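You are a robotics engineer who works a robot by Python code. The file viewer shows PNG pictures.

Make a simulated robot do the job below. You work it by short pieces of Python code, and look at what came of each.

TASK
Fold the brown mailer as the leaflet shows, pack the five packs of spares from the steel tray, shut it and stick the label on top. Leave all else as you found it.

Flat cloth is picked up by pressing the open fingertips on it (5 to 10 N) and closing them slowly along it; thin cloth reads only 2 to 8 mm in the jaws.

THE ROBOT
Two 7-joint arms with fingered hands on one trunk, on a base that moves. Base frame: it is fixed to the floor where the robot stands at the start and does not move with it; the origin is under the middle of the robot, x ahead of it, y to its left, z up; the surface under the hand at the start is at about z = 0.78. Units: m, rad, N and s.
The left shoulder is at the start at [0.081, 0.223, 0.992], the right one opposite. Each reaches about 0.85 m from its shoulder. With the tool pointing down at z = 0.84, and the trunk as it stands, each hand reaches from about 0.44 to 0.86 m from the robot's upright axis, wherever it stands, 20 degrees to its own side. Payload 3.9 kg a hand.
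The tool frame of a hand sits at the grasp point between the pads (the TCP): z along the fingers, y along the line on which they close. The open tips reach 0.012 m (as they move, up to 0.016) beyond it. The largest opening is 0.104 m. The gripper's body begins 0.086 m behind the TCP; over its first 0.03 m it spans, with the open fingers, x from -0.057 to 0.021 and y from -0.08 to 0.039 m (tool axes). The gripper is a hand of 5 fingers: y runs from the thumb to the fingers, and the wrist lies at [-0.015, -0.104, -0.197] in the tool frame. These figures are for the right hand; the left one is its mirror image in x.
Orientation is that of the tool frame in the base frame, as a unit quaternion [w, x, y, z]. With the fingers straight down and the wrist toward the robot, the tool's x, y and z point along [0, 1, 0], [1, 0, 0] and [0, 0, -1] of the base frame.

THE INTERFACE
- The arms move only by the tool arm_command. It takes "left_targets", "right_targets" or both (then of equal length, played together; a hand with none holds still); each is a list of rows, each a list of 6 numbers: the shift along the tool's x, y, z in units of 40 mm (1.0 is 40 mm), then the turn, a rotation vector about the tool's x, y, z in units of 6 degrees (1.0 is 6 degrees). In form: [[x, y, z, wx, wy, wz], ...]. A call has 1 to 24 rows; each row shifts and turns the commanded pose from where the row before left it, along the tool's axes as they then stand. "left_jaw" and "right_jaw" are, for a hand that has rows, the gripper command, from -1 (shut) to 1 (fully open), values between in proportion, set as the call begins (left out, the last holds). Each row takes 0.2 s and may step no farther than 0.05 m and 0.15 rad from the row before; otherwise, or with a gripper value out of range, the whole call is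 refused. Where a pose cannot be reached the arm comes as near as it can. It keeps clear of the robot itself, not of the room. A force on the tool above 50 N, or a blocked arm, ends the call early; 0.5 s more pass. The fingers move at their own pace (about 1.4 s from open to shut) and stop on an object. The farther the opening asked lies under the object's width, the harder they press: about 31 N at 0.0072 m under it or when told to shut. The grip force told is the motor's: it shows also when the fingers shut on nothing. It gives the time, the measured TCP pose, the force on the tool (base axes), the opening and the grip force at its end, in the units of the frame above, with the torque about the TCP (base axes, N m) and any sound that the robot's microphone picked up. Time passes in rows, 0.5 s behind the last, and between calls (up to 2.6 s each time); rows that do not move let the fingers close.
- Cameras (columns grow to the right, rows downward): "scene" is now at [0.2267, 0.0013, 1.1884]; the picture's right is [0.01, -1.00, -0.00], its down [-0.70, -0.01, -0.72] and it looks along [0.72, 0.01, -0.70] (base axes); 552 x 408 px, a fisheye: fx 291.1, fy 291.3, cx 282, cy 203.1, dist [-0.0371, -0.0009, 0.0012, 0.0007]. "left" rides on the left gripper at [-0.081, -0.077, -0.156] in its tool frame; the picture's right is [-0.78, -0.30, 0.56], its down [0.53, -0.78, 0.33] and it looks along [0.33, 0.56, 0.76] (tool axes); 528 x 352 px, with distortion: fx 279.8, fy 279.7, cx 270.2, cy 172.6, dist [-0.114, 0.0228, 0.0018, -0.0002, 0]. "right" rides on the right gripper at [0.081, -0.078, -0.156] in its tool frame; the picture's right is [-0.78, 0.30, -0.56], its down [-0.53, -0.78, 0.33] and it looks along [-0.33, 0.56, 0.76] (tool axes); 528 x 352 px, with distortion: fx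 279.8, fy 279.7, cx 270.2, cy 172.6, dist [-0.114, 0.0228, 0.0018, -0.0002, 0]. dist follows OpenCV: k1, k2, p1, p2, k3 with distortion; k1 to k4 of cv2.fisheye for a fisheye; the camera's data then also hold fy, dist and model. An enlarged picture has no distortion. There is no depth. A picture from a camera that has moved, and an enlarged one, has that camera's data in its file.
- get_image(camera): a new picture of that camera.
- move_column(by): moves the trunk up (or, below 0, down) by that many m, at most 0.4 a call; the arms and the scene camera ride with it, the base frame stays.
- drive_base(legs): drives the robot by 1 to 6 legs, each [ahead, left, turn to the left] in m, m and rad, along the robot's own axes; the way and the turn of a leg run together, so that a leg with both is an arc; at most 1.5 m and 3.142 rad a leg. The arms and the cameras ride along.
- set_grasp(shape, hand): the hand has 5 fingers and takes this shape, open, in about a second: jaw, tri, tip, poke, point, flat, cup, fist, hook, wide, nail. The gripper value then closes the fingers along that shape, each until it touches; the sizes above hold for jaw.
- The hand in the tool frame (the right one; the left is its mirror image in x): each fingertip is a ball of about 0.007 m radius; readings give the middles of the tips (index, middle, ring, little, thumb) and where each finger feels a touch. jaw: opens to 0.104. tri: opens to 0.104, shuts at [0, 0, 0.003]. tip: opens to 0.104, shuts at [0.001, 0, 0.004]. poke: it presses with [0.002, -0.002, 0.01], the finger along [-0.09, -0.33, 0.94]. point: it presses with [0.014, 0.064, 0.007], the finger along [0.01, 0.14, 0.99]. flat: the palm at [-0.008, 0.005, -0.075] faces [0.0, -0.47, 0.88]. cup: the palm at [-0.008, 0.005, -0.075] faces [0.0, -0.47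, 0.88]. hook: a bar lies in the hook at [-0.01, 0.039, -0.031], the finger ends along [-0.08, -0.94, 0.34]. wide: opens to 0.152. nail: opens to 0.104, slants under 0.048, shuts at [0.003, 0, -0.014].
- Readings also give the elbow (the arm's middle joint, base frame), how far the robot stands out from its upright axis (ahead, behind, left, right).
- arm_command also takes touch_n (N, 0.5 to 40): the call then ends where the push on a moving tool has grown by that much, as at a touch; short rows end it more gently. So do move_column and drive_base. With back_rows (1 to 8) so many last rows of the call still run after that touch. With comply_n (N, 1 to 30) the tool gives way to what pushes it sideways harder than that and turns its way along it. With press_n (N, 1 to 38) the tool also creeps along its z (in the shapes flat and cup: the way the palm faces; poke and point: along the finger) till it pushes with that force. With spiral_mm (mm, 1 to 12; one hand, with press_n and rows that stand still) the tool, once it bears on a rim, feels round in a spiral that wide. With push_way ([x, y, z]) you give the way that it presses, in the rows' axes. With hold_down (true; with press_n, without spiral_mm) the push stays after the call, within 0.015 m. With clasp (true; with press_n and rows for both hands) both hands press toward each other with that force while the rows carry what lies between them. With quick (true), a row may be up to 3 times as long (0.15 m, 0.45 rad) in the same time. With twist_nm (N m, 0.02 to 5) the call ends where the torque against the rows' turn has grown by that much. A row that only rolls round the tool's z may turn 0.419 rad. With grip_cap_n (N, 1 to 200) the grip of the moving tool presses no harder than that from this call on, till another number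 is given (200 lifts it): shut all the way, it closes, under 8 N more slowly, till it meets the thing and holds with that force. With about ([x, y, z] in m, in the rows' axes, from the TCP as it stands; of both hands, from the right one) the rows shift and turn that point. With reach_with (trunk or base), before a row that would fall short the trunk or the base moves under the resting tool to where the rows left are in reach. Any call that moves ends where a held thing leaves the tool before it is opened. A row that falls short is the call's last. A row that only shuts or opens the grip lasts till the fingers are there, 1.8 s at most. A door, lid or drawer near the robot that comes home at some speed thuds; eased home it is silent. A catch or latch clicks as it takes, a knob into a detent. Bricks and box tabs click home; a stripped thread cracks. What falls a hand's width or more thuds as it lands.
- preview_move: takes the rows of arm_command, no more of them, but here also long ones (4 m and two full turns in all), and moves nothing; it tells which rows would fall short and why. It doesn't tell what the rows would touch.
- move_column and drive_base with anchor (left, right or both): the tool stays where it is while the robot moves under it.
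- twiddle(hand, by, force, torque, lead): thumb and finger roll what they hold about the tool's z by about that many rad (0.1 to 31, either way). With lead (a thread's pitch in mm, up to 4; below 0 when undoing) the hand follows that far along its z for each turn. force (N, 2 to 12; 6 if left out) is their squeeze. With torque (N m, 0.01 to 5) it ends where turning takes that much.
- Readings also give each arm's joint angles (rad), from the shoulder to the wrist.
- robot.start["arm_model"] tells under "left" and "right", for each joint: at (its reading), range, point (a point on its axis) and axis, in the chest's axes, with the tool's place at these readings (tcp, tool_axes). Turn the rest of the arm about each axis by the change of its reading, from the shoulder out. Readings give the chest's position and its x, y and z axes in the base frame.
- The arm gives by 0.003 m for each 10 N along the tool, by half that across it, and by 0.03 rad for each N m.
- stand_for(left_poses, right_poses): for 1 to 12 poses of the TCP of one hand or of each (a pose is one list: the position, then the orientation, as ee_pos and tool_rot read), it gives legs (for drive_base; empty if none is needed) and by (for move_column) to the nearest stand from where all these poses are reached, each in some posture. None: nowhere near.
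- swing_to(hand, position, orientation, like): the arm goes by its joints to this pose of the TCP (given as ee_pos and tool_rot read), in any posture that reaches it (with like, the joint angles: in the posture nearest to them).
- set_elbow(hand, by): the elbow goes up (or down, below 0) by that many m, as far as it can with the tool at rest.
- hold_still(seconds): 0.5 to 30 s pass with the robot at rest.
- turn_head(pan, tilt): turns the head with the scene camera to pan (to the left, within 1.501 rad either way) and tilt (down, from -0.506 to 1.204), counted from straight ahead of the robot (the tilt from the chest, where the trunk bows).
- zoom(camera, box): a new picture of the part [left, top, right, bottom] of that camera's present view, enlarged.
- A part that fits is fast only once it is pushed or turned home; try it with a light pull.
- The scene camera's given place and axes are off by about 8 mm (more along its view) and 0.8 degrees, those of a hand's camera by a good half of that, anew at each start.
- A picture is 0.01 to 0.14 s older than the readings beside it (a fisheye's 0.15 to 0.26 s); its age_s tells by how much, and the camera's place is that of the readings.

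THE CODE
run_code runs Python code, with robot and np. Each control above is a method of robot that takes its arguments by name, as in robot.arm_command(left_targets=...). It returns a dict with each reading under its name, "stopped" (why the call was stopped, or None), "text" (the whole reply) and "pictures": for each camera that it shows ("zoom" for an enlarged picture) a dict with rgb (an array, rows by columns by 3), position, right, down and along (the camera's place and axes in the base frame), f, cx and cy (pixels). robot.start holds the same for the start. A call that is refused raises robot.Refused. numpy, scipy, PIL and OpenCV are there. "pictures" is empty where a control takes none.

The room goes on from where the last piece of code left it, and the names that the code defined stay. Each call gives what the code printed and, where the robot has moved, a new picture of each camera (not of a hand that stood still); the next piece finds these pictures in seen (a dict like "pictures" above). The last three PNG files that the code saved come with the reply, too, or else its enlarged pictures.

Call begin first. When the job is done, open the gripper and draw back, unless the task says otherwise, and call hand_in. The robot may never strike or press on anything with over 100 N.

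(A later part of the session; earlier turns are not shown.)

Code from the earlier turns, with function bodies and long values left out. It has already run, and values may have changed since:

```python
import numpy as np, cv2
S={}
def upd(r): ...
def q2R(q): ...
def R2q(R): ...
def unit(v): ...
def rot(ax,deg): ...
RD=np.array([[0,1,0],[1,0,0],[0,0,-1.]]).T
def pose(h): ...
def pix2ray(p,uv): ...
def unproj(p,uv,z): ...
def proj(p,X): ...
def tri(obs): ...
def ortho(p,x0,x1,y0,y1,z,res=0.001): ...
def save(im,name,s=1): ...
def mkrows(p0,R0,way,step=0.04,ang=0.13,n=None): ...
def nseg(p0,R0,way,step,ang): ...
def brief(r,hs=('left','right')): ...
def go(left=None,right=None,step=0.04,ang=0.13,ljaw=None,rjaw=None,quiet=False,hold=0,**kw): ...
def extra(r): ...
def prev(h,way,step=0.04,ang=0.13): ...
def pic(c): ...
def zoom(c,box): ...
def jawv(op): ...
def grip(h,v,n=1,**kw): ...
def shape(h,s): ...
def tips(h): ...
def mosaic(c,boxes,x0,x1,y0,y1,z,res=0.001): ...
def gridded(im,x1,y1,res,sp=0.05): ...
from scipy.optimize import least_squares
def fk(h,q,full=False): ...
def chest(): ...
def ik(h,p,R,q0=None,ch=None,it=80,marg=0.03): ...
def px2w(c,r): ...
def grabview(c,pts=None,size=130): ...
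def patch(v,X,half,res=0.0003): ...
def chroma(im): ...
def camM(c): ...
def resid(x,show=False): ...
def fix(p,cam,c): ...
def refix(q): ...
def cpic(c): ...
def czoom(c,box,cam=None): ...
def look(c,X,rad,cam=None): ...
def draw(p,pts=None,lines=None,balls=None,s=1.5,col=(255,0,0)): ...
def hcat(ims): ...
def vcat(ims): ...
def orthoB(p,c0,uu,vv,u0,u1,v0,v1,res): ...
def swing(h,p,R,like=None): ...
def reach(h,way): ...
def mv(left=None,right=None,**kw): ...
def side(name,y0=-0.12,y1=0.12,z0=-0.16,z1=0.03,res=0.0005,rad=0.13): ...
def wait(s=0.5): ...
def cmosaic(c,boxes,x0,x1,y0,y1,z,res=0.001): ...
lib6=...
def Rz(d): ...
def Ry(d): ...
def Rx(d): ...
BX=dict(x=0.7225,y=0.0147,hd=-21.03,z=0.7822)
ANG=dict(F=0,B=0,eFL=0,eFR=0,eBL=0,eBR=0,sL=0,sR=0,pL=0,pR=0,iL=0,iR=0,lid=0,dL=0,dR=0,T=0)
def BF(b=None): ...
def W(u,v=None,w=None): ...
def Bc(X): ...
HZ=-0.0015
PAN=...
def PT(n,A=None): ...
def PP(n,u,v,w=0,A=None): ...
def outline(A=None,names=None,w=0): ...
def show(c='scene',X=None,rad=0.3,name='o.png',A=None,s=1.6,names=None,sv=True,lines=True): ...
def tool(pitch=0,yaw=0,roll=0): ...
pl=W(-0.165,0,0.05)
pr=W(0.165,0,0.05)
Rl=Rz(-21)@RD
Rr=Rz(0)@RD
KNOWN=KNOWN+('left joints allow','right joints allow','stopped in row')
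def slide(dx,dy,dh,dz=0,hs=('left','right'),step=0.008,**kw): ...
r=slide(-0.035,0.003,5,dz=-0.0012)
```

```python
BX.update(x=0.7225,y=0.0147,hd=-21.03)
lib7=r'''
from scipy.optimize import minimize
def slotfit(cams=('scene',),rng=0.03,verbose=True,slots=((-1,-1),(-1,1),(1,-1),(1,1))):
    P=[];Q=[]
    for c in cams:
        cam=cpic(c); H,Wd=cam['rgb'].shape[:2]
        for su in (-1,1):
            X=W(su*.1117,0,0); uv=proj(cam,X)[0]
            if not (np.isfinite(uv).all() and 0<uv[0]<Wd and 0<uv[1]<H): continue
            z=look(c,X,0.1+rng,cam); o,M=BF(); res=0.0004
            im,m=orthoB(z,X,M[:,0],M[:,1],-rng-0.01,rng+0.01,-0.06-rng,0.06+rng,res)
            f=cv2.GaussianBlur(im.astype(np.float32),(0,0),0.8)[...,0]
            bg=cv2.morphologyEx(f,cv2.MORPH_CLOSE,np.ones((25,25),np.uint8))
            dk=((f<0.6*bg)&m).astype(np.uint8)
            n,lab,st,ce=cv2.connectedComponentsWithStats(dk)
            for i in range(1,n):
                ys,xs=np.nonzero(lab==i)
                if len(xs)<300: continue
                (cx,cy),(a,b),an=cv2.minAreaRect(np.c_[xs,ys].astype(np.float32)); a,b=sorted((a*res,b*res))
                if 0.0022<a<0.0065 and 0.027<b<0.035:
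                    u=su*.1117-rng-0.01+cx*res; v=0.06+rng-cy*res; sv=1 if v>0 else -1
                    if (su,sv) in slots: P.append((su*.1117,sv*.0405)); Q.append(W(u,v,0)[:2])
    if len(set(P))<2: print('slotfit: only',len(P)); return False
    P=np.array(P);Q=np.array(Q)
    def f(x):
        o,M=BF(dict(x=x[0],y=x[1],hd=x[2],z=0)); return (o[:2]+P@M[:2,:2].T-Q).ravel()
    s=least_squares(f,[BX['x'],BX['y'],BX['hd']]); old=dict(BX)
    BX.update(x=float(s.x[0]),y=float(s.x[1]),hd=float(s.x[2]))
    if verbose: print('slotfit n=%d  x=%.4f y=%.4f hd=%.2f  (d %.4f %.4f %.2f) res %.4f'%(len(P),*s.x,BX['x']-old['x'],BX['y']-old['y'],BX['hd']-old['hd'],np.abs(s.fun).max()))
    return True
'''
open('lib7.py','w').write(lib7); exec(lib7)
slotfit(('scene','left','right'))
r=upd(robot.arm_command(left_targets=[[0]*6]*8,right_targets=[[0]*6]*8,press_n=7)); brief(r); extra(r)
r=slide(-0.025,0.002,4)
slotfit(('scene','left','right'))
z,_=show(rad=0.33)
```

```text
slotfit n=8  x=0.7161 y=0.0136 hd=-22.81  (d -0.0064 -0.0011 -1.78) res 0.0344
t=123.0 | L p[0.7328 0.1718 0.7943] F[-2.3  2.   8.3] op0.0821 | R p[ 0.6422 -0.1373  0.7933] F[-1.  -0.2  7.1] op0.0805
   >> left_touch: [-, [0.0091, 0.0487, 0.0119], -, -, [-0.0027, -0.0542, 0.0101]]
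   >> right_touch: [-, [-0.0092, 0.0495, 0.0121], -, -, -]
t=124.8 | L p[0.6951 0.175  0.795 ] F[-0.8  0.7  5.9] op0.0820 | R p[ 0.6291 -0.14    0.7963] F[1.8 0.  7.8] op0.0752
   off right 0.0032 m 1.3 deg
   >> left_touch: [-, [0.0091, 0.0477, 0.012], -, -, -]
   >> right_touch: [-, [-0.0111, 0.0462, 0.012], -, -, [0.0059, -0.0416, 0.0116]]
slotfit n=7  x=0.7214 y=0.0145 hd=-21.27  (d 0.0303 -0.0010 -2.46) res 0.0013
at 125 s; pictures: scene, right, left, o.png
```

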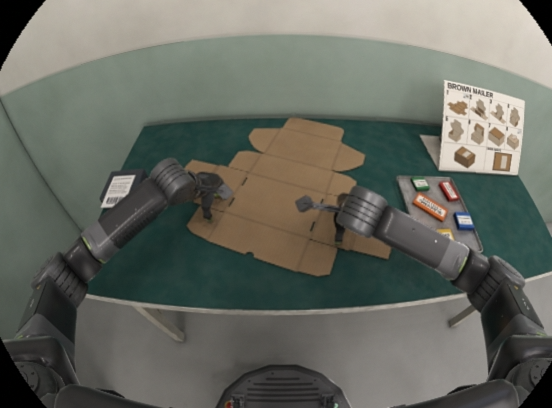

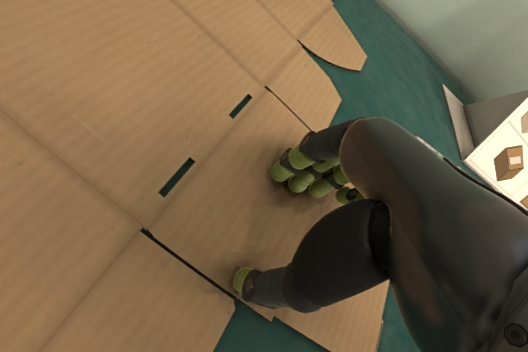

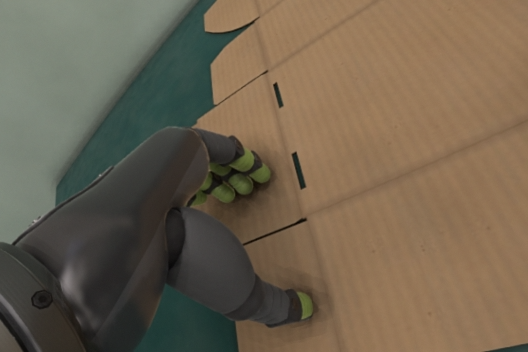

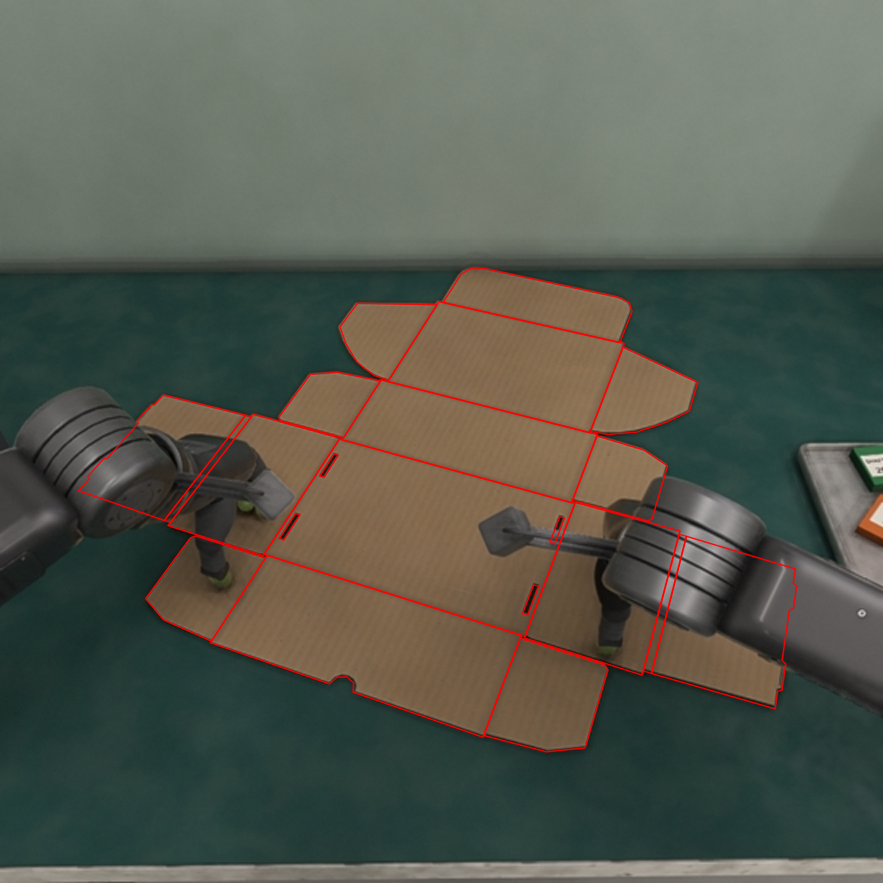

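```python
lib8=r'''
def chain(pts,r0,r1,n=None):
    out=[]; pts=np.array(pts,float); rs=np.linspace(r0,r1,len(pts))
    for i in range(len(pts)-1):
        k=max(2,int(np.linalg.norm(pts[i+1]-pts[i])/0.006)+1)
        for t in np.linspace(0,1,k): out.append(np.r_[pts[i]*(1-t)+pts[i+1]*t,rs[i]*(1-t)+rs[i+1]*t])
    return out
CURL=[[(-.010,.031,-.030),(-.009,.002,-.031),(-.009,-.004,-.047)],[(-.028,.027,-.036),(-.026,.0,-.039),(-.025,-.008,-.055)],[(-.044,.02,-.048),(-.04,-.002,-.048),(-.037,-.009,-.062)]]
HS={'jaw104':([(0,-.044,-.052),(0,-.056,-.018),(0,-.059,.002)],[[(.008,.043,-.037),(.007,.052,-.012),(.006,.058,.003)],[(-.011,.062,-.04),(-.011,.064,-.012),(-.011,.059,.004)],[(-.028,.058,-.042),(-.028,.061,-.016),(-.028,.059,0)],[(-.044,.048,-.055),(-.044,.055,-.034),(-.043,.057,-.019)]]),
'jaw40':([(0,-.040,-.053),(0,-.035,-.018),(0,-.028,.003)],[[(.008,.040,-.037),(.007,.034,-.012),(.006,.027,.004)],[(-.011,.051,-.036),(-.011,.042,-.01),(-.011,.027,.004)],[(-.028,.046,-.04),(-.028,.038,-.014),(-.028,.027,0)],[(-.044,.036,-.05),(-.044,.035,-.028),(-.043,.03,-.012)]]),
'jaw0':([(0,-.029,-.052),(0,-.016,-.018),(0,-.008,.003)],[[(.008,.017,-.037),(.007,.009,-.012),(.006,.006,.004)],[(-.011,.032,-.031),(-.011,.017,-.007),(-.011,.004,.003)],[(-.028,.026,-.036),(-.028,.015,-.012),(-.027,.005,0)],[(-.044,.018,-.048),(-.044,.012,-.027),(-.043,.007,-.012)]]),
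'wide':([(0,-.047,-.058),(0,-.067,-.028),(0,-.084,-.015)],[[(.008,.066,-.053),(.007,.079,-.031),(.006,.083,-.014)],[(-.011,.076,-.058),(-.011,.085,-.031),(-.011,.084,-.013)],[(-.028,.07,-.06),(-.028,.081,-.034),(-.027,.084,-.017)],[(-.045,.057,-.068),(-.046,.072,-.052),(-.046,.078,-.0375)]]),
'poke':([(0.004,-.044,-.052),(0.005,-.022,-.028),(.005,-.003,-.041)],[[(.006,.014,-.037),(.003,.004,-.013),(.0015,-.001,.003)]]+CURL),
'point':([(0.012,-.018,-.052),(0.016,.008,-.03),(.017,.031,-.028)],[[(.011,.042,-.038),(.012,.051,-.013),(.0125,.059,.003)]]+CURL),
'fist':([(0.012,-.028,-.052),(0.017,-.006,-.025),(.02,.018,-.02)],[[(.008,.02,-.036),(.007,-.003,-.041),(.007,-.005,-.058)]]+CURL),
'nail46':([(0,-.045,-.058),(0,-.054,-.023),(.001,-.0304,-.015)],[[(.004,.056,-.044),(.002,.045,-.020),(.001,.030,-.0144)]]+CURL),
'tip104':([(0,-.044,-.052),(0,-.056,-.018),(0,-.059,.002)],[[(.004,.043,-.037),(.002,.052,-.012),(.0,.058,.003)]]+CURL),
'tip40':([(0,-.040,-.053),(0,-.035,-.018),(0,-.028,.003)],[[(.004,.040,-.037),(.002,.034,-.012),(.0,.027,.004)]]+CURL),
'tip0':([(0,-.029,-.052),(0,-.016,-.018),(0,-.008,.003)],[[(.004,.017,-.037),(.002,.009,-.012),(.0,.006,.004)]]+CURL),
'hook':([(0.035,.005,-.068),(0.044,.033,-.052),(.049,.049,-.043)],[[(.008,.058,-.045),(.008,.049,-.022),(.0076,.0326,-.0174)],[(-.011,.066,-.044),(-.011,.055,-.017),(-.011,.037,-.0106)],[(-.028,.06,-.047),(-.028,.049,-.022),(-.028,.031,-.0157)],[(-.046,.045,-.055),(-.047,.037,-.035),(-.047,.021,-.030)]]),
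'flat':([(0.028,.005,-.075),(0.036,.038,-.058),(.040,.0565,-.047)],[[(.010,.062,-.05),(.0105,.08,-.032),(.011,.092,-.02)],[(-.011,.07,-.05),(-.011,.093,-.032),(-.011,.106,-.021)],[(-.030,.064,-.053),(-.031,.084,-.035),(-.032,.097,-.024)],[(-.049,.05,-.06),(-.052,.065,-.047),(-.054,.077,-.0375)]])}
def hand(h,sh):
    if sh not in HS:
        b='jaw' if sh.startswith('jaw') else 'tip'; o=float(sh[3:]); a,c,t=((b+'0',b+'40',o/40) if o<40 else (b+'40',b+'104',(o-40)/64))
        th=np.array(HS[a][0])*(1-t)+np.array(HS[c][0])*t; fs=np.array(HS[a][1])*(1-t)+np.array(HS[c][1])*t
    else: th,fs=HS[sh]
    L=[];N=[]
    def add(n,c): L.extend(c); N.extend([n]*len(c))
    add('thumbbase',chain([(.004,-.028,-.095),th[0]],.016,.012)); add('thumb',chain(th,.010,.007))
    for i,(f,m) in enumerate(zip(fs,[(.010,.03,-.082),(-.010,.032,-.08),(-.028,.028,-.083),(-.044,.022,-.087)])):
        add('f%d'%i,chain([m]+list(f),.010,.007))
    for x in (.008,-.008,-.024,-.042): add('palm',chain([(x*0.7-.005,-.05,-.12),(x,.022,-.086)],.017,.013))
    add('flange',chain([(-.015,-.062,-.141),(-.015,-.085,-.172)],.032,.034)); add('wrist',[np.array([-.015,-.104,-.197,.052])])
    add('cam',[np.array([.085,-.085,-.166,.026])]); add('bar',chain([(.085,-.09,-.175),(.01,-.085,-.17)],.012,.012))
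    L=np.array(L)
    if h=='left': L[:,0]*=-1
    return L,np.array(N)
_HC={}
def handW(h,sh,p,R,fore=None):
    if (h,sh) not in _HC: _HC[h,sh]=hand(h,sh)
    L,N=_HC[h,sh]; X=np.c_[p+L[:,:3]@R.T,L[:,3]]
    if fore is not None:
        c=np.array(chain([fore[5],fore[3]],.04,.05))[::3]; X=np.vstack([X,c]); N=np.r_[N,['fore']*len(c)]
    return X,N
from matplotlib.path import Path as MPath
def pandist(n,Xw,A=None):
    R,t=PT(n,A); Q=(Bc(Xw)-t)@R; poly=np.array(PAN[n][3]); ins=MPath(poly).contains_points(Q[:,:2])
    d=np.full(len(Q),9.)
    for a,b in zip(poly,np.roll(poly,-1,0)):
        s=np.clip((Q[:,:2]-a)@(b-a)/((b-a)@(b-a)),0,1); d=np.minimum(d,np.linalg.norm(Q[:,:2]-a-s[:,None]*(b-a),axis=1))
    d[ins]=0; dz=np.maximum(np.abs(Q[:,2]+0.0015)-0.0015,0)
    return np.hypot(d,dz)
OBST={'tray':([.53,-.565,.78],[.835,-.34,.815]),'disp':([.64,.385,.78],[.82,.51,.865]),'wall':([1.135,-2,0],[2,2,3]),'leaf':([.85,-.95,.78],[1.07,-.51,1.1])}
def clear(h,sh,p,R,A=None,other=None,lim=0.012,arm=True,q0=None):
    fore=None; q=None; out={}
    if arm:
        q,e,fore=ik(h,p,R,q0)
        if e>0.002: out['IK']=round(e,3)
    X,N=handW(h,sh,p,R,fore)
    def rec(k,d):
        for nm in set(N[d<lim]): out[k+':'+nm]=round(float(d[N==nm].min()*1000),1)
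    for n in PAN: rec(n,pandist(n,X[:,:3],A)-X[:,3])
    rec('table',np.where(X[:,0]+X[:,3]>0.428,X[:,2]-X[:,3]-0.780,1))
    for k,(lo,hi) in OBST.items(): rec(k,np.linalg.norm(X[:,:3]-np.clip(X[:,:3],lo,hi),axis=1)-X[:,3])
    if other is not None:
        oh='left' if h=='right' else 'right'; f2=ik(oh,other[1],other[2])[2] if arm else None
        Y,_=handW(oh,*other,f2); D=np.linalg.norm(X[:,None,:3]-Y[None,:,:3],axis=2)-X[:,None,3]-Y[None,:,3]; rec('other',D.min(1)-0.01)
    return out,q
def at(h,X,R,off):
    off=np.array(off,float)*([-1,1,1] if h=='left' else [1,1,1]); return (np.array(X)-R@off,R)
'''
try:
    import matplotlib
except Exception as e: print('no mpl')
lib8=lib8.replace("from matplotlib.path import Path as MPath\n","""def inpoly(poly,Q):
    ins=np.zeros(len(Q),bool)
    for a,b in zip(poly,np.roll(poly,-1,0)):
        if a[1]!=b[1]: ins^=((a[1]>Q[:,1])!=(b[1]>Q[:,1]))&(Q[:,0]<(b[0]-a[0])*(Q[:,1]-a[1])/(b[1]-a[1])+a[0])
    return ins
""").replace("MPath(poly).contains_points(Q[:,:2])","inpoly(poly,Q)")
open('lib8.py','w').write(lib8); exec(lib8)
pl,Rl=pose('left'); pr,Rr=pose('right')
go(left=(pl+[0,0,0.05],None),right=(pr+[0,0,0.05],None))
shape('right','poke'); shape('left','nail')
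HR=at('right',W(0.07,0.0,0.007),tool(0,65),(.0015,-.001,.003))
TL=at('left',W(-0.05,-0.1715-0.015,0.006),tool(4),(.001,-.0304,-.015))
print(clear('right','poke',*HR,other=('nail46',*TL)),clear('left','nail46',*TL))
print(clear('right','poke',*HR,A=dict(F=125)))
mv(left=(TL[0]+[0,0,0.025],TL[1]),right=(HR[0]+[0,0,0.025],HR[1]),ljaw=jawv(0.046))
slotfit(('scene','left','right'))
```

```text
no mpl
t=125.8 | L p[0.695  0.1745 0.8392] F[ 0.9 -0.3 -1.5] op0.0831 | R p[ 0.6291 -0.139   0.8404] F[-0.5 -0.7  0.2] op0.0833
   off left 0.0058 m 0.3 deg
   off right 0.0060 m 0.3 deg
t=127.4 | R p[ 0.6293 -0.139   0.8403] F[0.4 0.8 0.6] op0.0000
t=128.3 | L p[0.6953 0.1746 0.8394] F[ 0.2 -0.3  0.6] op0.1013
({'base:f0': 0.0, 'table:f0': 3.0}, array([ 1.1085,  0.4577, -1.2447,  1.3901,  1.0327, -0.9173,  0.1175])) ({'F:thumb': 9.2, 'F:f0': 2.6, 'table:thumb': 2.0, 'table:f0': 5.6}, array([ 0.7146,  0.7208, -1.0454,  1.9648,  0.4514, -1.1099,  0.7504]))
({'base:f0': 0.0, 'F:thumbbase': -10.6, 'F:thumb': -2.0, 'eFR:thumbbase': -2.0, 'eFR:thumb': 0.7, 'table:f0': 3.0}, array([ 1.1085,  0.4577, -1.2447,  1.3901,  1.0327, -0.9173,  0.1175]))
t=131.2 | L p[0.5956 0.1192 0.8005] F[-0.5 -0.3  1.2] op0.0457 | R p[ 0.6958 -0.052   0.817 ] F[ 0.6 -0.5 -0.4] op0.0000
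slotfit n=11  x=0.7184 y=0.0149 hd=-21.66  (d -0.0030 0.0004 -0.40) res 0.0367
at 131 s; pictures: scene, right, left, 303_zoom.png, 305_zoom.png, 306_zoom.png
```

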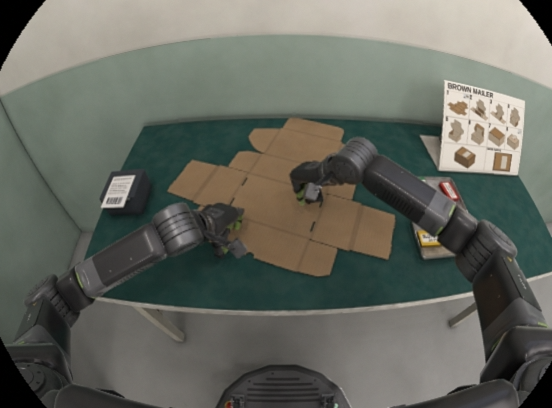

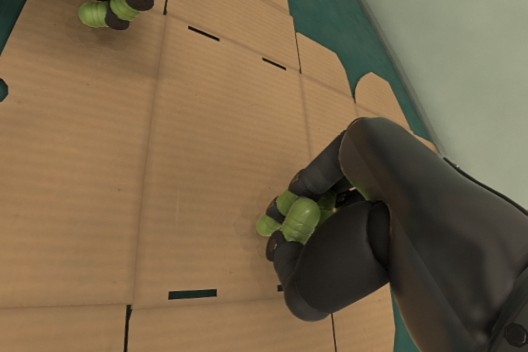

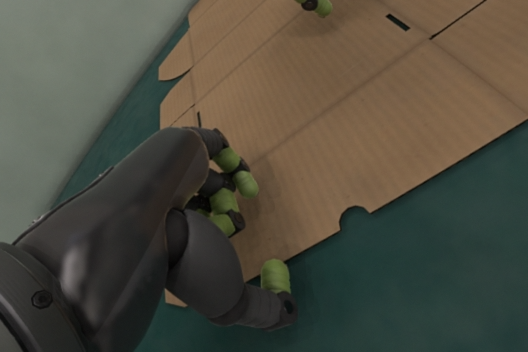

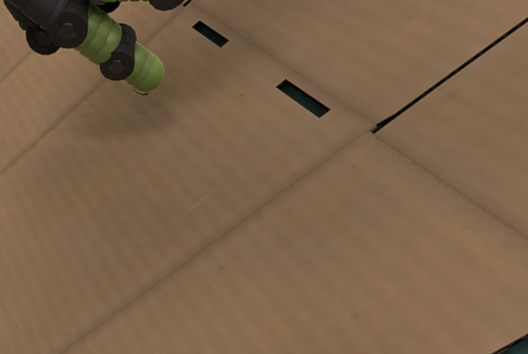

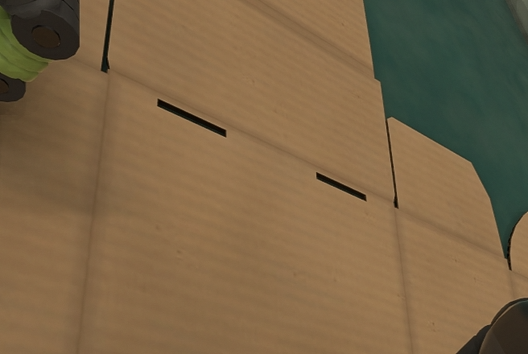

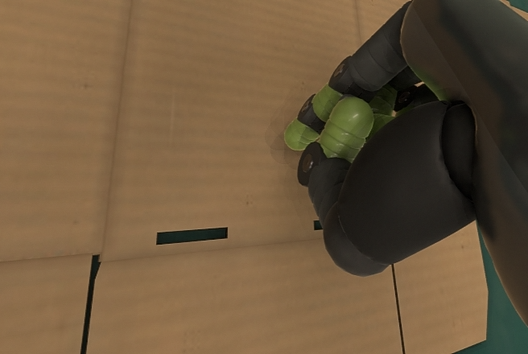

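```python
lib7=lib7.replace("s=least_squares(f,[BX['x'],BX['y'],BX['hd']]); old=dict(BX)","""old=dict(BX)
    while True:
        s=least_squares(f,[BX['x'],BX['y'],BX['hd']],loss='soft_l1',f_scale=0.001); e=np.linalg.norm(f(s.x).reshape(-1,2),axis=1)
        if e.max()<0.003 or len(P)<=2: break
        P=np.delete(P,e.argmax(),0); Q=np.delete(Q,e.argmax(),0)""")
open('lib7.py','w').write(lib7); exec(lib7)
slotfit(('scene','left','right'))
def press(h,n,rows=6,**kw):
    r=upd(robot.arm_command(**{h+'_targets':[[0]*6]*rows},press_n=n,**kw)); brief(r,[h]); extra(r); return r
def down(h,d,n=2,step=0.002,**kw):
    p,R=pose(h); return go(**{h:(p-[0,0,d],None)},step=step,touch_n=n,**kw)
def way_dn(h,d=(0,0,-1)): return [float(x) for x in pose(h)[1].T@unit(d)]
go(right=(HR[0]+[0,0,0.006],HR[1]),quiet=True)
down('right',0.012); press('right',10,hold_down=True,push_way=way_dn('right'))
TL=at('left',W(-0.05,-0.1715-0.015,0.006),tool(5),(.001,-.0304,-.015))
go(left=(TL[0]+[0,0,0.006],TL[1]))
down('left',0.012,step=0.001); print(Bc(tips('left')[[0,4]]))
press('left',3,push_way=way_dn('left')); print(Bc(tips('left')[[0,4]]))
z=look('left',tips('left')[4],0.04)
```

```text
slotfit n=9  x=0.7224 y=0.0143 hd=-21.09  (d 0.0040 -0.0007 0.57) res 0.0008
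t=133.4 | R p[ 0.6986 -0.052   0.7933] F[ 0.1 -0.2 -0.3] op0.0000 STOP:stopped in row 5 (right hand): the force on the tool changed by as much as was asked; the commanded pose now lies on the row's line, as far along as the tool got
   off right 0.0057 m 0.0 deg
t=134.8 | R p[ 0.7004 -0.0487  0.7935] F[-0.7  0.9 10.3] op0.0000
   >> right_touch: [[0.0051, 0.0012, 0.0103], -, -, -, -]
t=136.3 | L p[0.5969 0.1171 0.7834] F[ 0.2 -0.4 -0.6] op0.0457
   >> right_touch: [[0.0047, 0.0006, 0.0101], -, -, -, -]
t=138.6 | L p[0.5969 0.1171 0.7767] F[0.6 0.7 0.8] op0.0446 STOP:stopped in row 9 (left hand): the force on the tool changed by as much as was asked; the commanded pose now lies on the row's line, as far along as the tool got
   off left 0.0053 m 0.1 deg
   >> left_touch: [-, -, -, -, [0.0023, -0.0327, -0.0074]]
   >> right_touch: [[0.0058, -0.0075, 0.007], -, -, -, -]
[[-0.0495 -0.1257  0.0109]
 [-0.0498 -0.1865  0.0064]]
t=140.1 | L p[0.5964 0.1167 0.7758] F[ 0.5 -0.5  2.7] op0.0453
   >> left_touch: [-, -, -, -, [0.0023, -0.0323, -0.007]]
   >> right_touch: [[0.0076, -0.0071, 0.0067], -, -, -, -]
[[-0.0489 -0.126   0.01  ]
 [-0.0493 -0.1869  0.0055]]
at 140 s; pictures: scene, right, left, 315_zoom.png, 316_zoom.png, 324_zoom.png
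```

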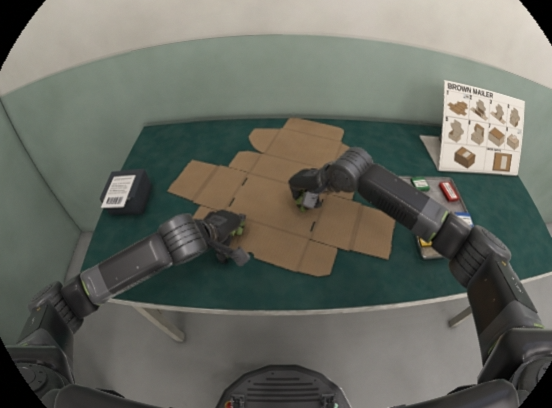

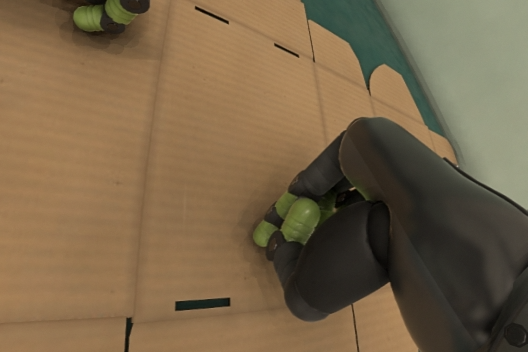

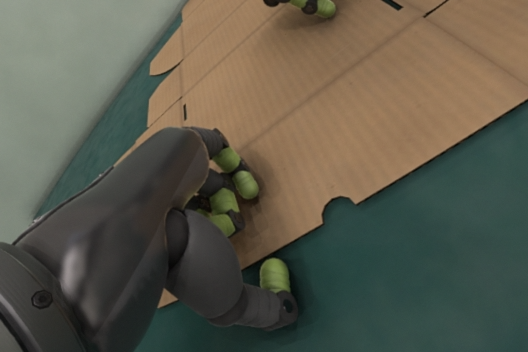

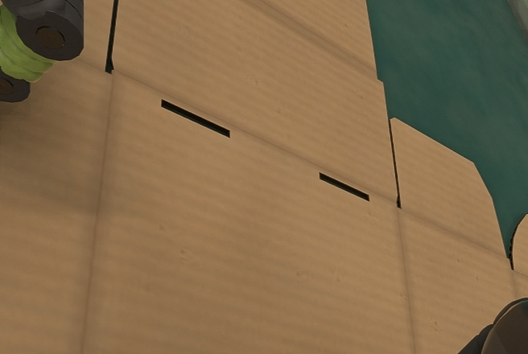

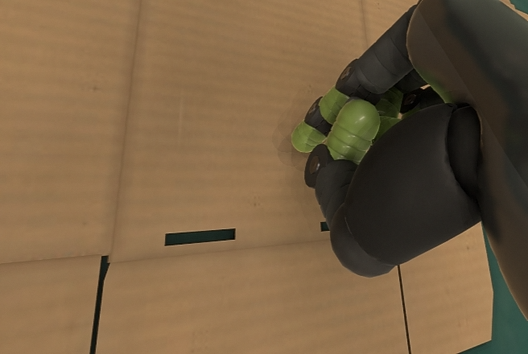

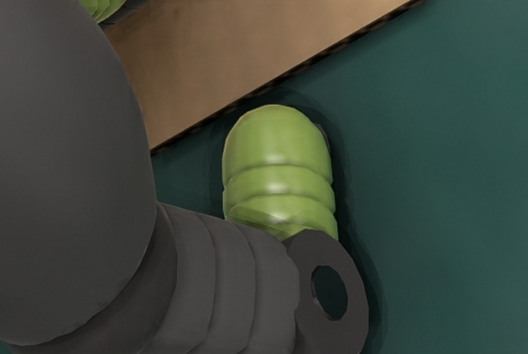

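```python
def shift(h,d,n,**kw):
    R=pose(h)[1]; row=[float(x) for x in R.T@np.array(d)/n/0.04]+[0,0,0]
    r=upd(robot.arm_command(**{h+'_targets':[row]*n+[[0]*6]*kw.pop('hold',0)},**kw)); brief(r,[h]); extra(r); return r
def Fb(h): return np.array(S[h+'_contact_force'])@BF()[1]
U,V,Z=BF()[1].T
ims=[]
for d in (0.009,0.003,0.003):
    shift('left',V*d,4,press_n=2,push_way=way_dn('left'),hold=2); print(Bc(tips('left')[[0,4]]),Fb('left'))
    ims.append(look('left',tips('left')[4],0.04)['rgb'])
save(hcat(ims),'o.png')
```

```text
t=141.6 | L p[0.6047 0.1137 0.7758] F[-1.5  0.5  3.9] op0.0460
   >> left_touch: [-, -, -, -, [0.0025, -0.028, -0.0067]]
   >> right_touch: [[0.0071, -0.0072, 0.0069], -, -, -, -]
[[-0.0491 -0.1172  0.0101]
 [-0.0495 -0.1781  0.0055]] [ 0.0733 -1.5794  3.9   ]
t=143.4 | L p[0.6052 0.1125 0.7766] F[-4.3  2.6  1.3] op0.0461
   >> left_touch: [-, -, -, -, [0.0009, -0.0256, -0.0071]]
   >> right_touch: [[0.0072, -0.0092, 0.0057], -, -, -, -]
[[-0.0483 -0.1163  0.0107]
 [-0.0484 -0.1771  0.0064]] [-0.8784 -4.9476  1.3   ]
t=144.8 | L p[0.6082 0.1127 0.7769] F[-5.5  3.6  1.8] op0.0458
   >> left_touch: [-, -, -, -, [0.0026, -0.0261, -0.0074]]
   >> right_touch: [[0.0076, -0.0104, 0.0059], -, -, -, -]
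[[-0.0495 -0.1135  0.011 ]
 [-0.0497 -0.1744  0.0067]] [-1.3796 -6.427   1.8   ]
at 145 s; pictures: scene, left, o.png
```

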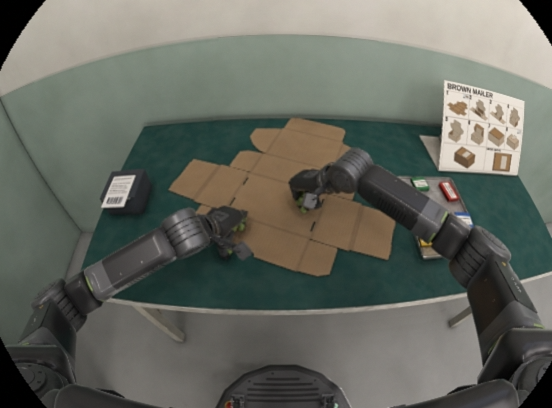

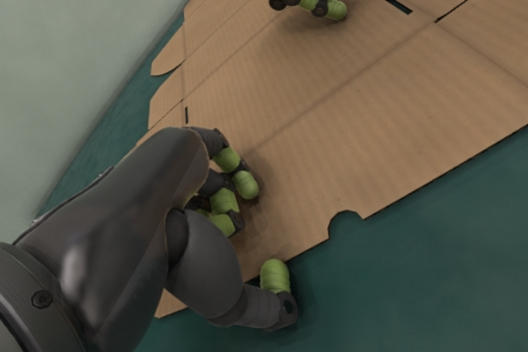

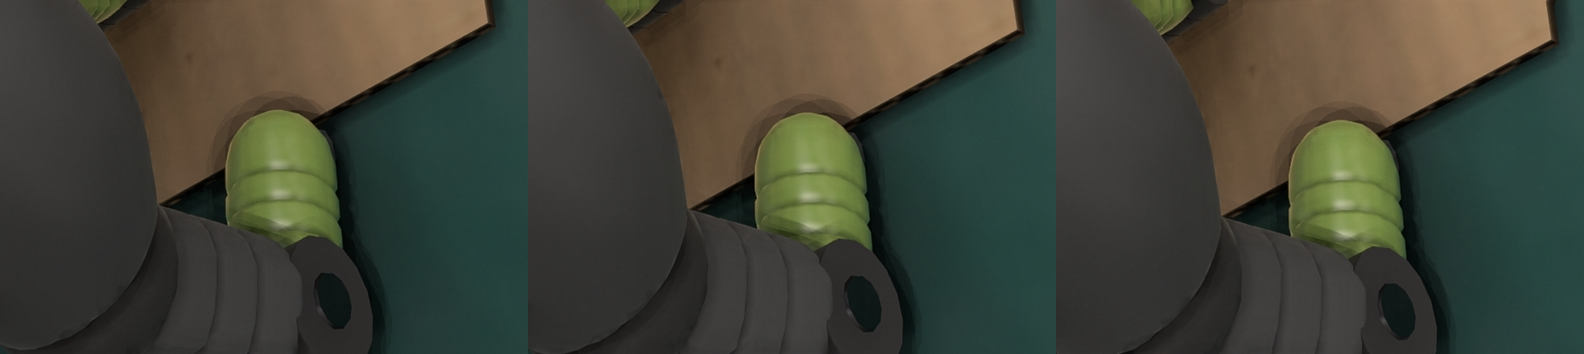

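```python
ims=[]
for dz,dv in ((0.004,0.0003),(0.006,0.0006)):
    shift('left',Z*dz+V*dv,4,hold=2); print(Bc(tips('left')[[0,4]]),Fb('left'))
    ims.append(look('left',tips('left')[4],0.04)['rgb'])
save(hcat(ims),'o2.png')
z,_=show(X=W(0,-0.1,0),rad=0.22)
```

```text
t=146.1 | L p[0.6081 0.1134 0.7802] F[-3.9  3.4 -0.1] op0.0455
   >> left_touch: [-, -, -, -, [0.0027, -0.0263, -0.0058]]
   >> right_touch: [[0.0073, -0.0091, 0.0066], -, -, -, -]
[[-0.05   -0.1139  0.0144]
 [-0.0501 -0.1745  0.0087]] [-1.7688 -4.8622 -0.1   ]
t=147.4 | L p[0.6093 0.1126 0.7855] F[-3.8  4.2 -1.2] op0.0451
   >> left_touch: [-, -, -, -, [0.0017, -0.0252, -0.0061]]
   >> right_touch: [[0.007, -0.009, 0.0067], -, -, -, -]
[[-0.0497 -0.1125  0.0197]
 [-0.0504 -0.1718  0.0144]] [-2.5512 -5.0568 -1.2   ]
at 147 s; pictures: scene, left, o2.png, o.png
```

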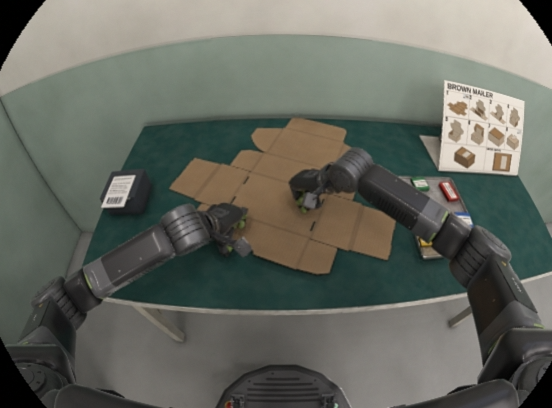

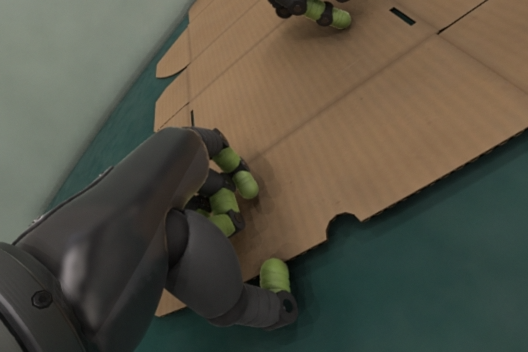

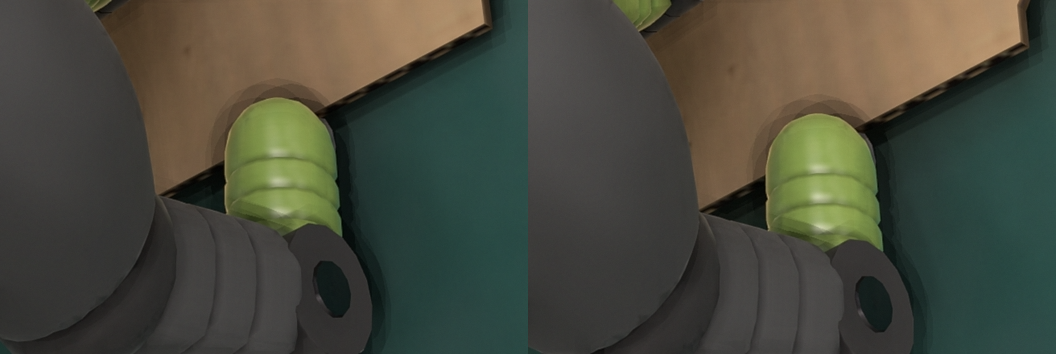

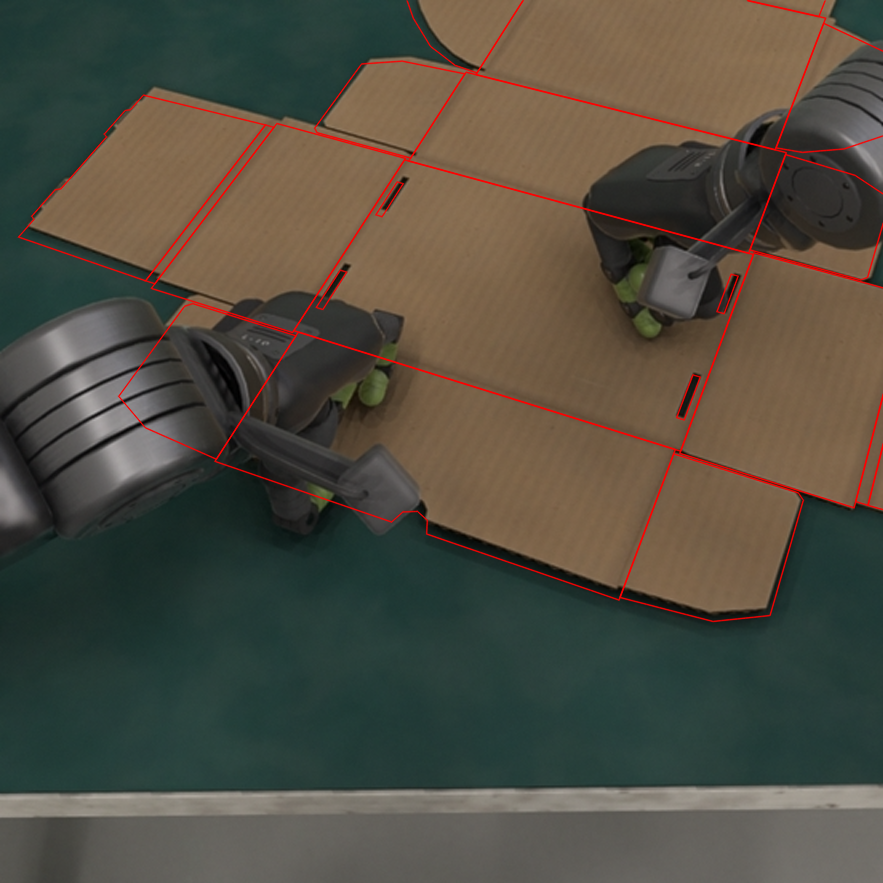

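```python
slotfit(('scene','left','right'))
U,V,Z=BF()[1].T
def nailpt(h): 
    p,R=pose(h); t=np.array(S[h+'_fingertips'][4]); return p+R@(t+[0,0.004,0.007])
def arcstep(h,pt,hinge,out,dth,n=4,pn=3.0,turn=0,hold=0):
    # pt world contact point; hinge world point on crease; out: horizontal unit vector away from the crease
    d=pt-hinge; a=d@out; b=d[2]; r=np.hypot(a,b); th=np.arctan2(b,a); t1=th+np.radians(dth); tm=(th+t1)/2
    dv=out*(r*np.cos(t1)-a)+np.array([0,0,1.])*(r*np.sin(t1)-b)
    rad=-(out*np.cos(tm)+np.array([0,0,1.])*np.sin(tm))
    kw=dict(press_n=pn,push_way=way_dn(h,rad)) if pn else {}
    shift(h,dv,n,hold=hold,**kw)
    F=np.array(S[h+'_contact_force']); e=out*np.cos(t1)+np.array([0,0,1.])*np.sin(t1); tn=-out*np.sin(t1)+np.array([0,0,1.])*np.cos(t1)
    print('  from %.1f deg r=%.4f -> Frad %.1f Ftan %.1f'%(np.degrees(th),r,F@e,F@tn))
ims=[]
for k in range(4):
    arcstep('left',nailpt('left'),W(0,-.0765,-.0015),-V,8,hold=2)
    ims.append(look('left',tips('left')[4],0.05)['rgb'])
save(vcat([hcat(ims[:2]),hcat(ims[2:])]),'o2.png')
slotfit(('scene','left','right'))
ANG['F']=36
z,_=show(X=W(0,-0.1,0),rad=0.22)
```

```text
slotfit n=7  x=0.7263 y=0.0123 hd=-22.42  (d 0.0039 -0.0019 -1.33) res 0.0011
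t=149.2 | L p[0.614  0.109  0.7992] F[ 0.6  0.  -0.6] op0.0477
   >> right_touch: [[0.0071, -0.0078, 0.0069], -, -, -, -]
  from 5.5 deg r=0.0966 -> Frad -0.7 Ftan -0.5
t=150.5 | L p[0.6213 0.1068 0.8109] F[ 0.6 -0.8  0.6] op0.0477
   >> right_touch: [[0.0075, -0.0087, 0.0064], -, -, -, -]
  from 13.9 deg r=0.0944 -> Frad -0.6 Ftan 0.9
t=152.1 | L p[0.6303 0.102  0.8208] F[ 0.   0.1 -0.6] op0.0477
   >> right_touch: [[0.0062, -0.0097, 0.0059], -, -, -, -]
  from 22.2 deg r=0.0908 -> Frad -0.3 Ftan -0.5
t=153.6 | L p[0.639  0.0992 0.828 ] F[-0.3 -0.2  0.5] op0.0477
   >> right_touch: [[0.0066, -0.0094, 0.0063], -, -, -, -]
  from 30.9 deg r=0.0862 -> Frad 0.5 Ftan 0.3
slotfit n=7  x=0.7263 y=0.0123 hd=-22.53  (d -0.0000 -0.0001 -0.11) res 0.0014
at 154 s; pictures: scene, left, o2.png, o.png
```

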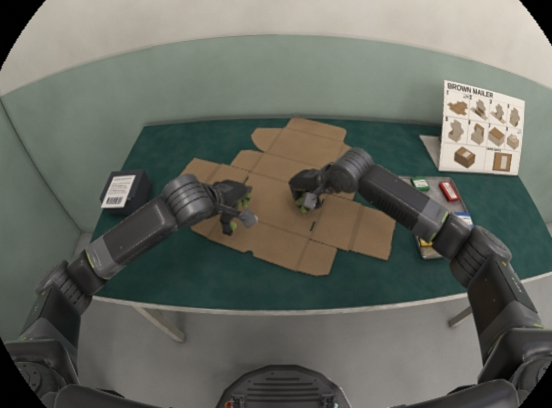

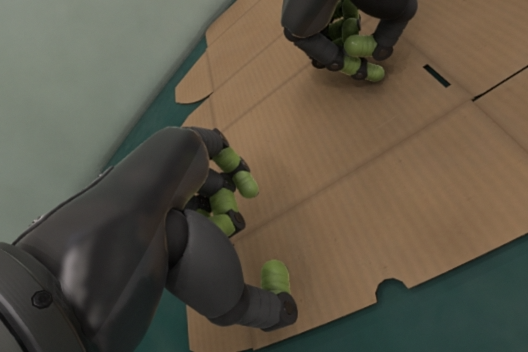

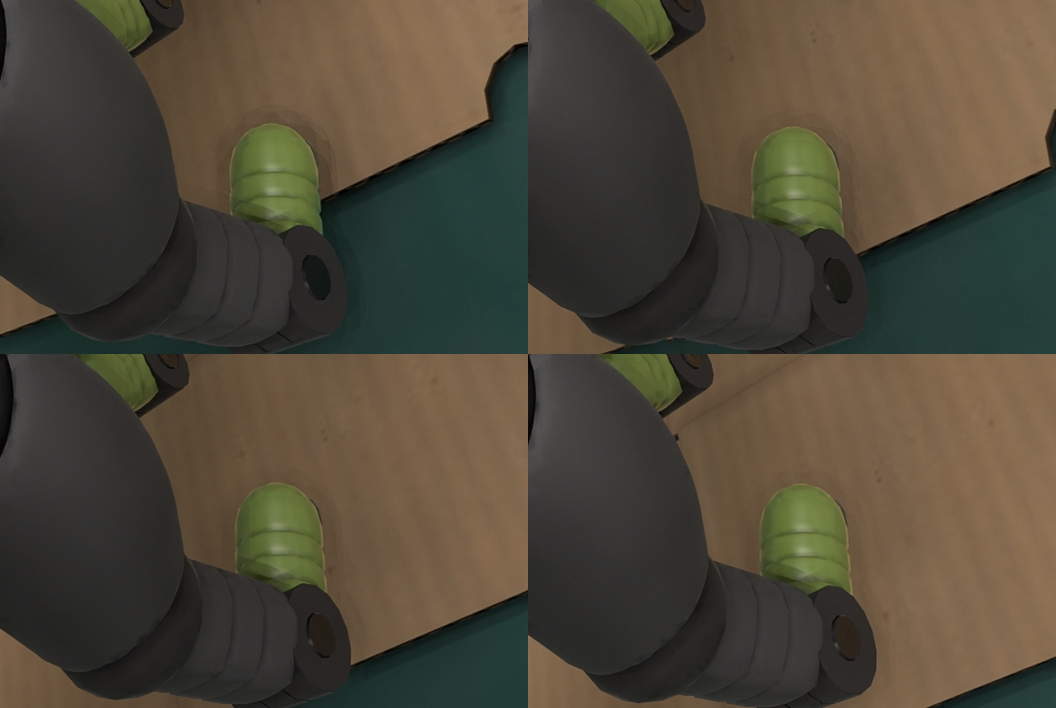

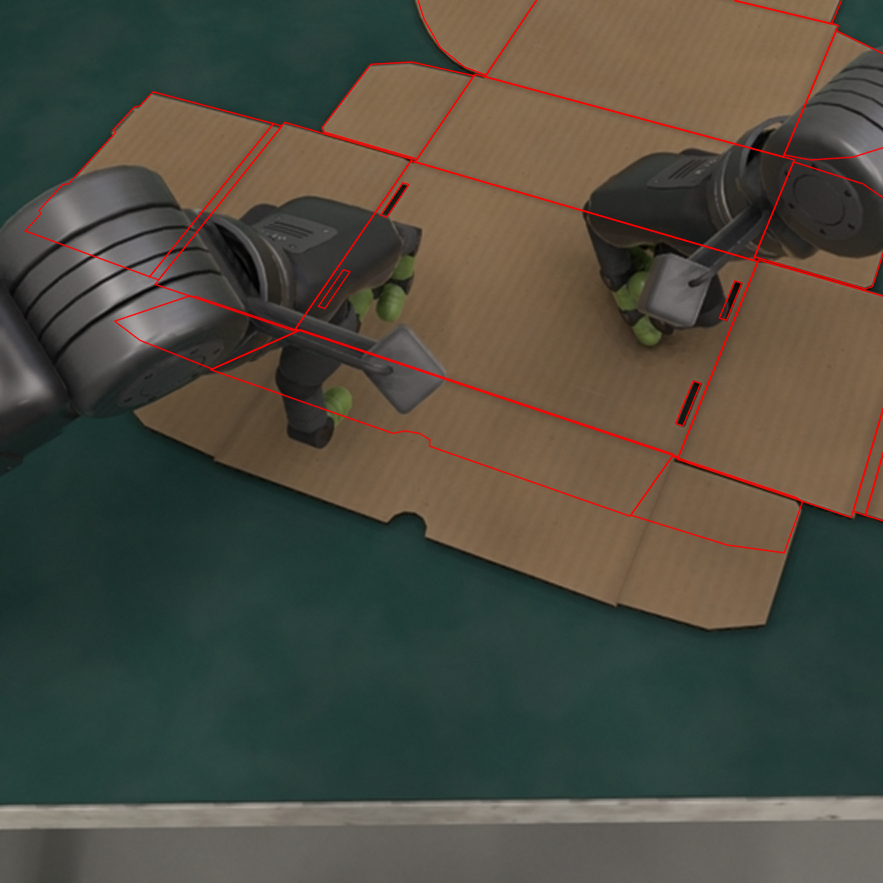

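```python
ANG['F']=0
pl,Rl=pose('left'); pr,Rr=pose('right')
go(left=(pl+[-0.03,0.02,0.03],None),right=(pr+[0,0,0.045],None),quiet=True)
shape('right','jaw'); shape('left','jaw'); wait(0.8)
THUMB=(0,-.059,.002)
HR=(W(0.03,0.01,0.012),tool(0,80))
TL=at('left',W(-0.04,-0.1715-0.014,0.0045),tool(12),THUMB)
print(clear('right','jaw104',*HR,other=('jaw104',*TL)),clear('left','jaw104',*TL))
```

```text
t=155.4 | R p[ 0.6978 -0.0516  0.8275] F[-0.7  0.6  0. ] op0.0970
t=156.4 | L p[0.6086 0.1191 0.858 ] F[-0.1  0.4 -0.5] op0.0971
({'base:f2': 5.0, 'base:f1': 1.0, 'base:thumb': 3.0, 'base:f0': 2.0, 'table:f2': 8.0, 'table:f1': 4.0, 'table:thumb': 6.0, 'table:f0': 5.0}, array([ 1.1325,  0.2961, -1.1633,  1.1093,  1.2531, -0.9518, -0.3568])) ({'F:thumb': 7.7, 'table:thumb': 0.5}, array([ 0.7047,  0.6783, -1.0053,  1.9555,  0.3594, -1.0352,  0.7464]))
at 158 s; pictures: scene, right, left
```

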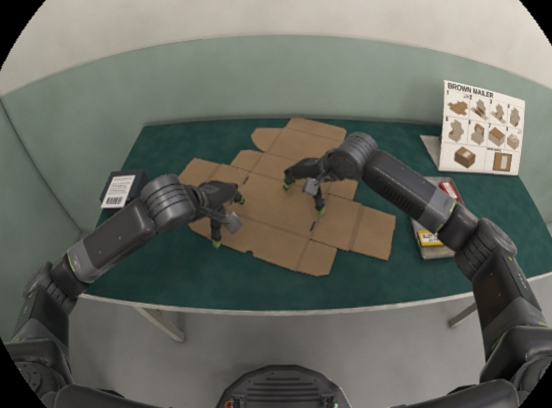

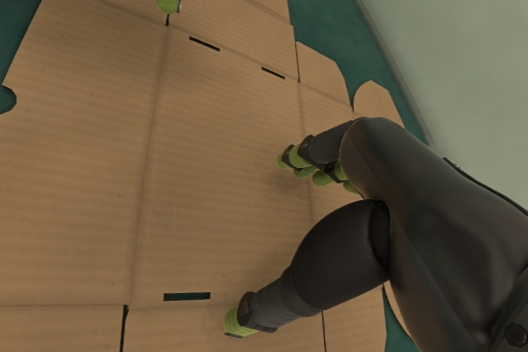

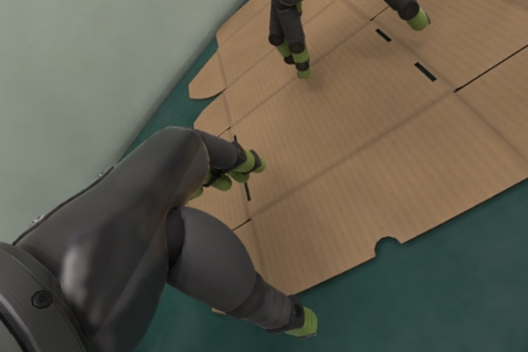

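```python
HR=(W(0.035,0.02,0.012),tool(-0.5,80))
TL=at('left',W(-0.028,-0.1715-0.012,0.0045),tool(10),THUMB)
mv(left=(TL[0]+[0,0,0.012],TL[1]),right=(HR[0]+[0,0,0.008],HR[1]),ljaw=1,rjaw=1)
down('right',0.015); press('right',16,hold_down=True,push_way=way_dn('right'))
go(left=(TL[0]+[0,0,0.005],TL[1]))
down('left',0.012,n=1.5,step=0.001); print(Bc(tips('left')[[0,4]]))
U,V,Z=BF()[1].T
shift('left',V*0.016,16,touch_n=7); print(Bc(tips('left')[[0,4]]),Fb('left'))
z=look('left',tips('left')[4],0.04)
```

```text
t=161.5 | L p[0.6207 0.0864 0.8115] F[ 0.5  0.  -0.2] op0.0971 | R p[ 0.7321 -0.0262  0.8028] F[-0.1  0.1 -0.4] op0.0978
t=163.6 | R p[ 0.7324 -0.0276  0.7946] F[0.  0.1 1.7] op0.0976 STOP:stopped in row 6 (right hand): the force on the tool changed by as much as was asked; the commanded pose now lies on the row's line, as far along as the tool got
   off right 0.0069 m 0.4 deg
   >> right_touch: [-, [-0.0077, 0.0622, 0.0122], -, -, -]
t=165.7 | R p[ 0.7323 -0.0254  0.793 ] F[-3.1 -4.1 15.9] op0.0980
   >> right_touch: [-, [-0.0084, 0.06, 0.0118], -, -, [0.0002, -0.0594, 0.0096]]
t=167.6 | L p[0.6218 0.0867 0.8045] F[0.8 0.3 0.1] op0.0971
   >> right_touch: [-, [-0.0074, 0.0628, 0.0107], -, -, -]
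t=170.3 | L p[0.6209 0.0866 0.7989] F[ 0.3 -0.5  1.4] op0.0960 STOP:stopped in row 9 (left hand): the force on the tool changed by as much as was asked; the commanded pose now lies on the row's line, as far along as the tool got
   off left 0.0065 m 0.3 deg
   >> left_touch: [-, -, -, -, [-0.0024, -0.0636, 0.0077]]
   >> right_touch: [-, [-0.0082, 0.0631, 0.0104], -, -, [0.0034, -0.0611, 0.0076]]
[[-0.0225 -0.0701  0.0224]
 [-0.0281 -0.1841  0.0051]]
t=174.4 | L p[0.6353 0.0801 0.7995] F[-1.9  0.5  4.4] op0.0946
   >> left_touch: [-, -, -, -, [0.0009, -0.06, 0.0069]]
   >> right_touch: [-, [-0.007, 0.0623, 0.0119], -, -, [0.0002, -0.0597, 0.0096]]
[[-0.022  -0.0543  0.0229]
 [-0.0279 -0.1665  0.0058]] [ 0.2662 -1.9466  4.4   ]
at 176 s; pictures: scene, right, left, 391_zoom.png
```

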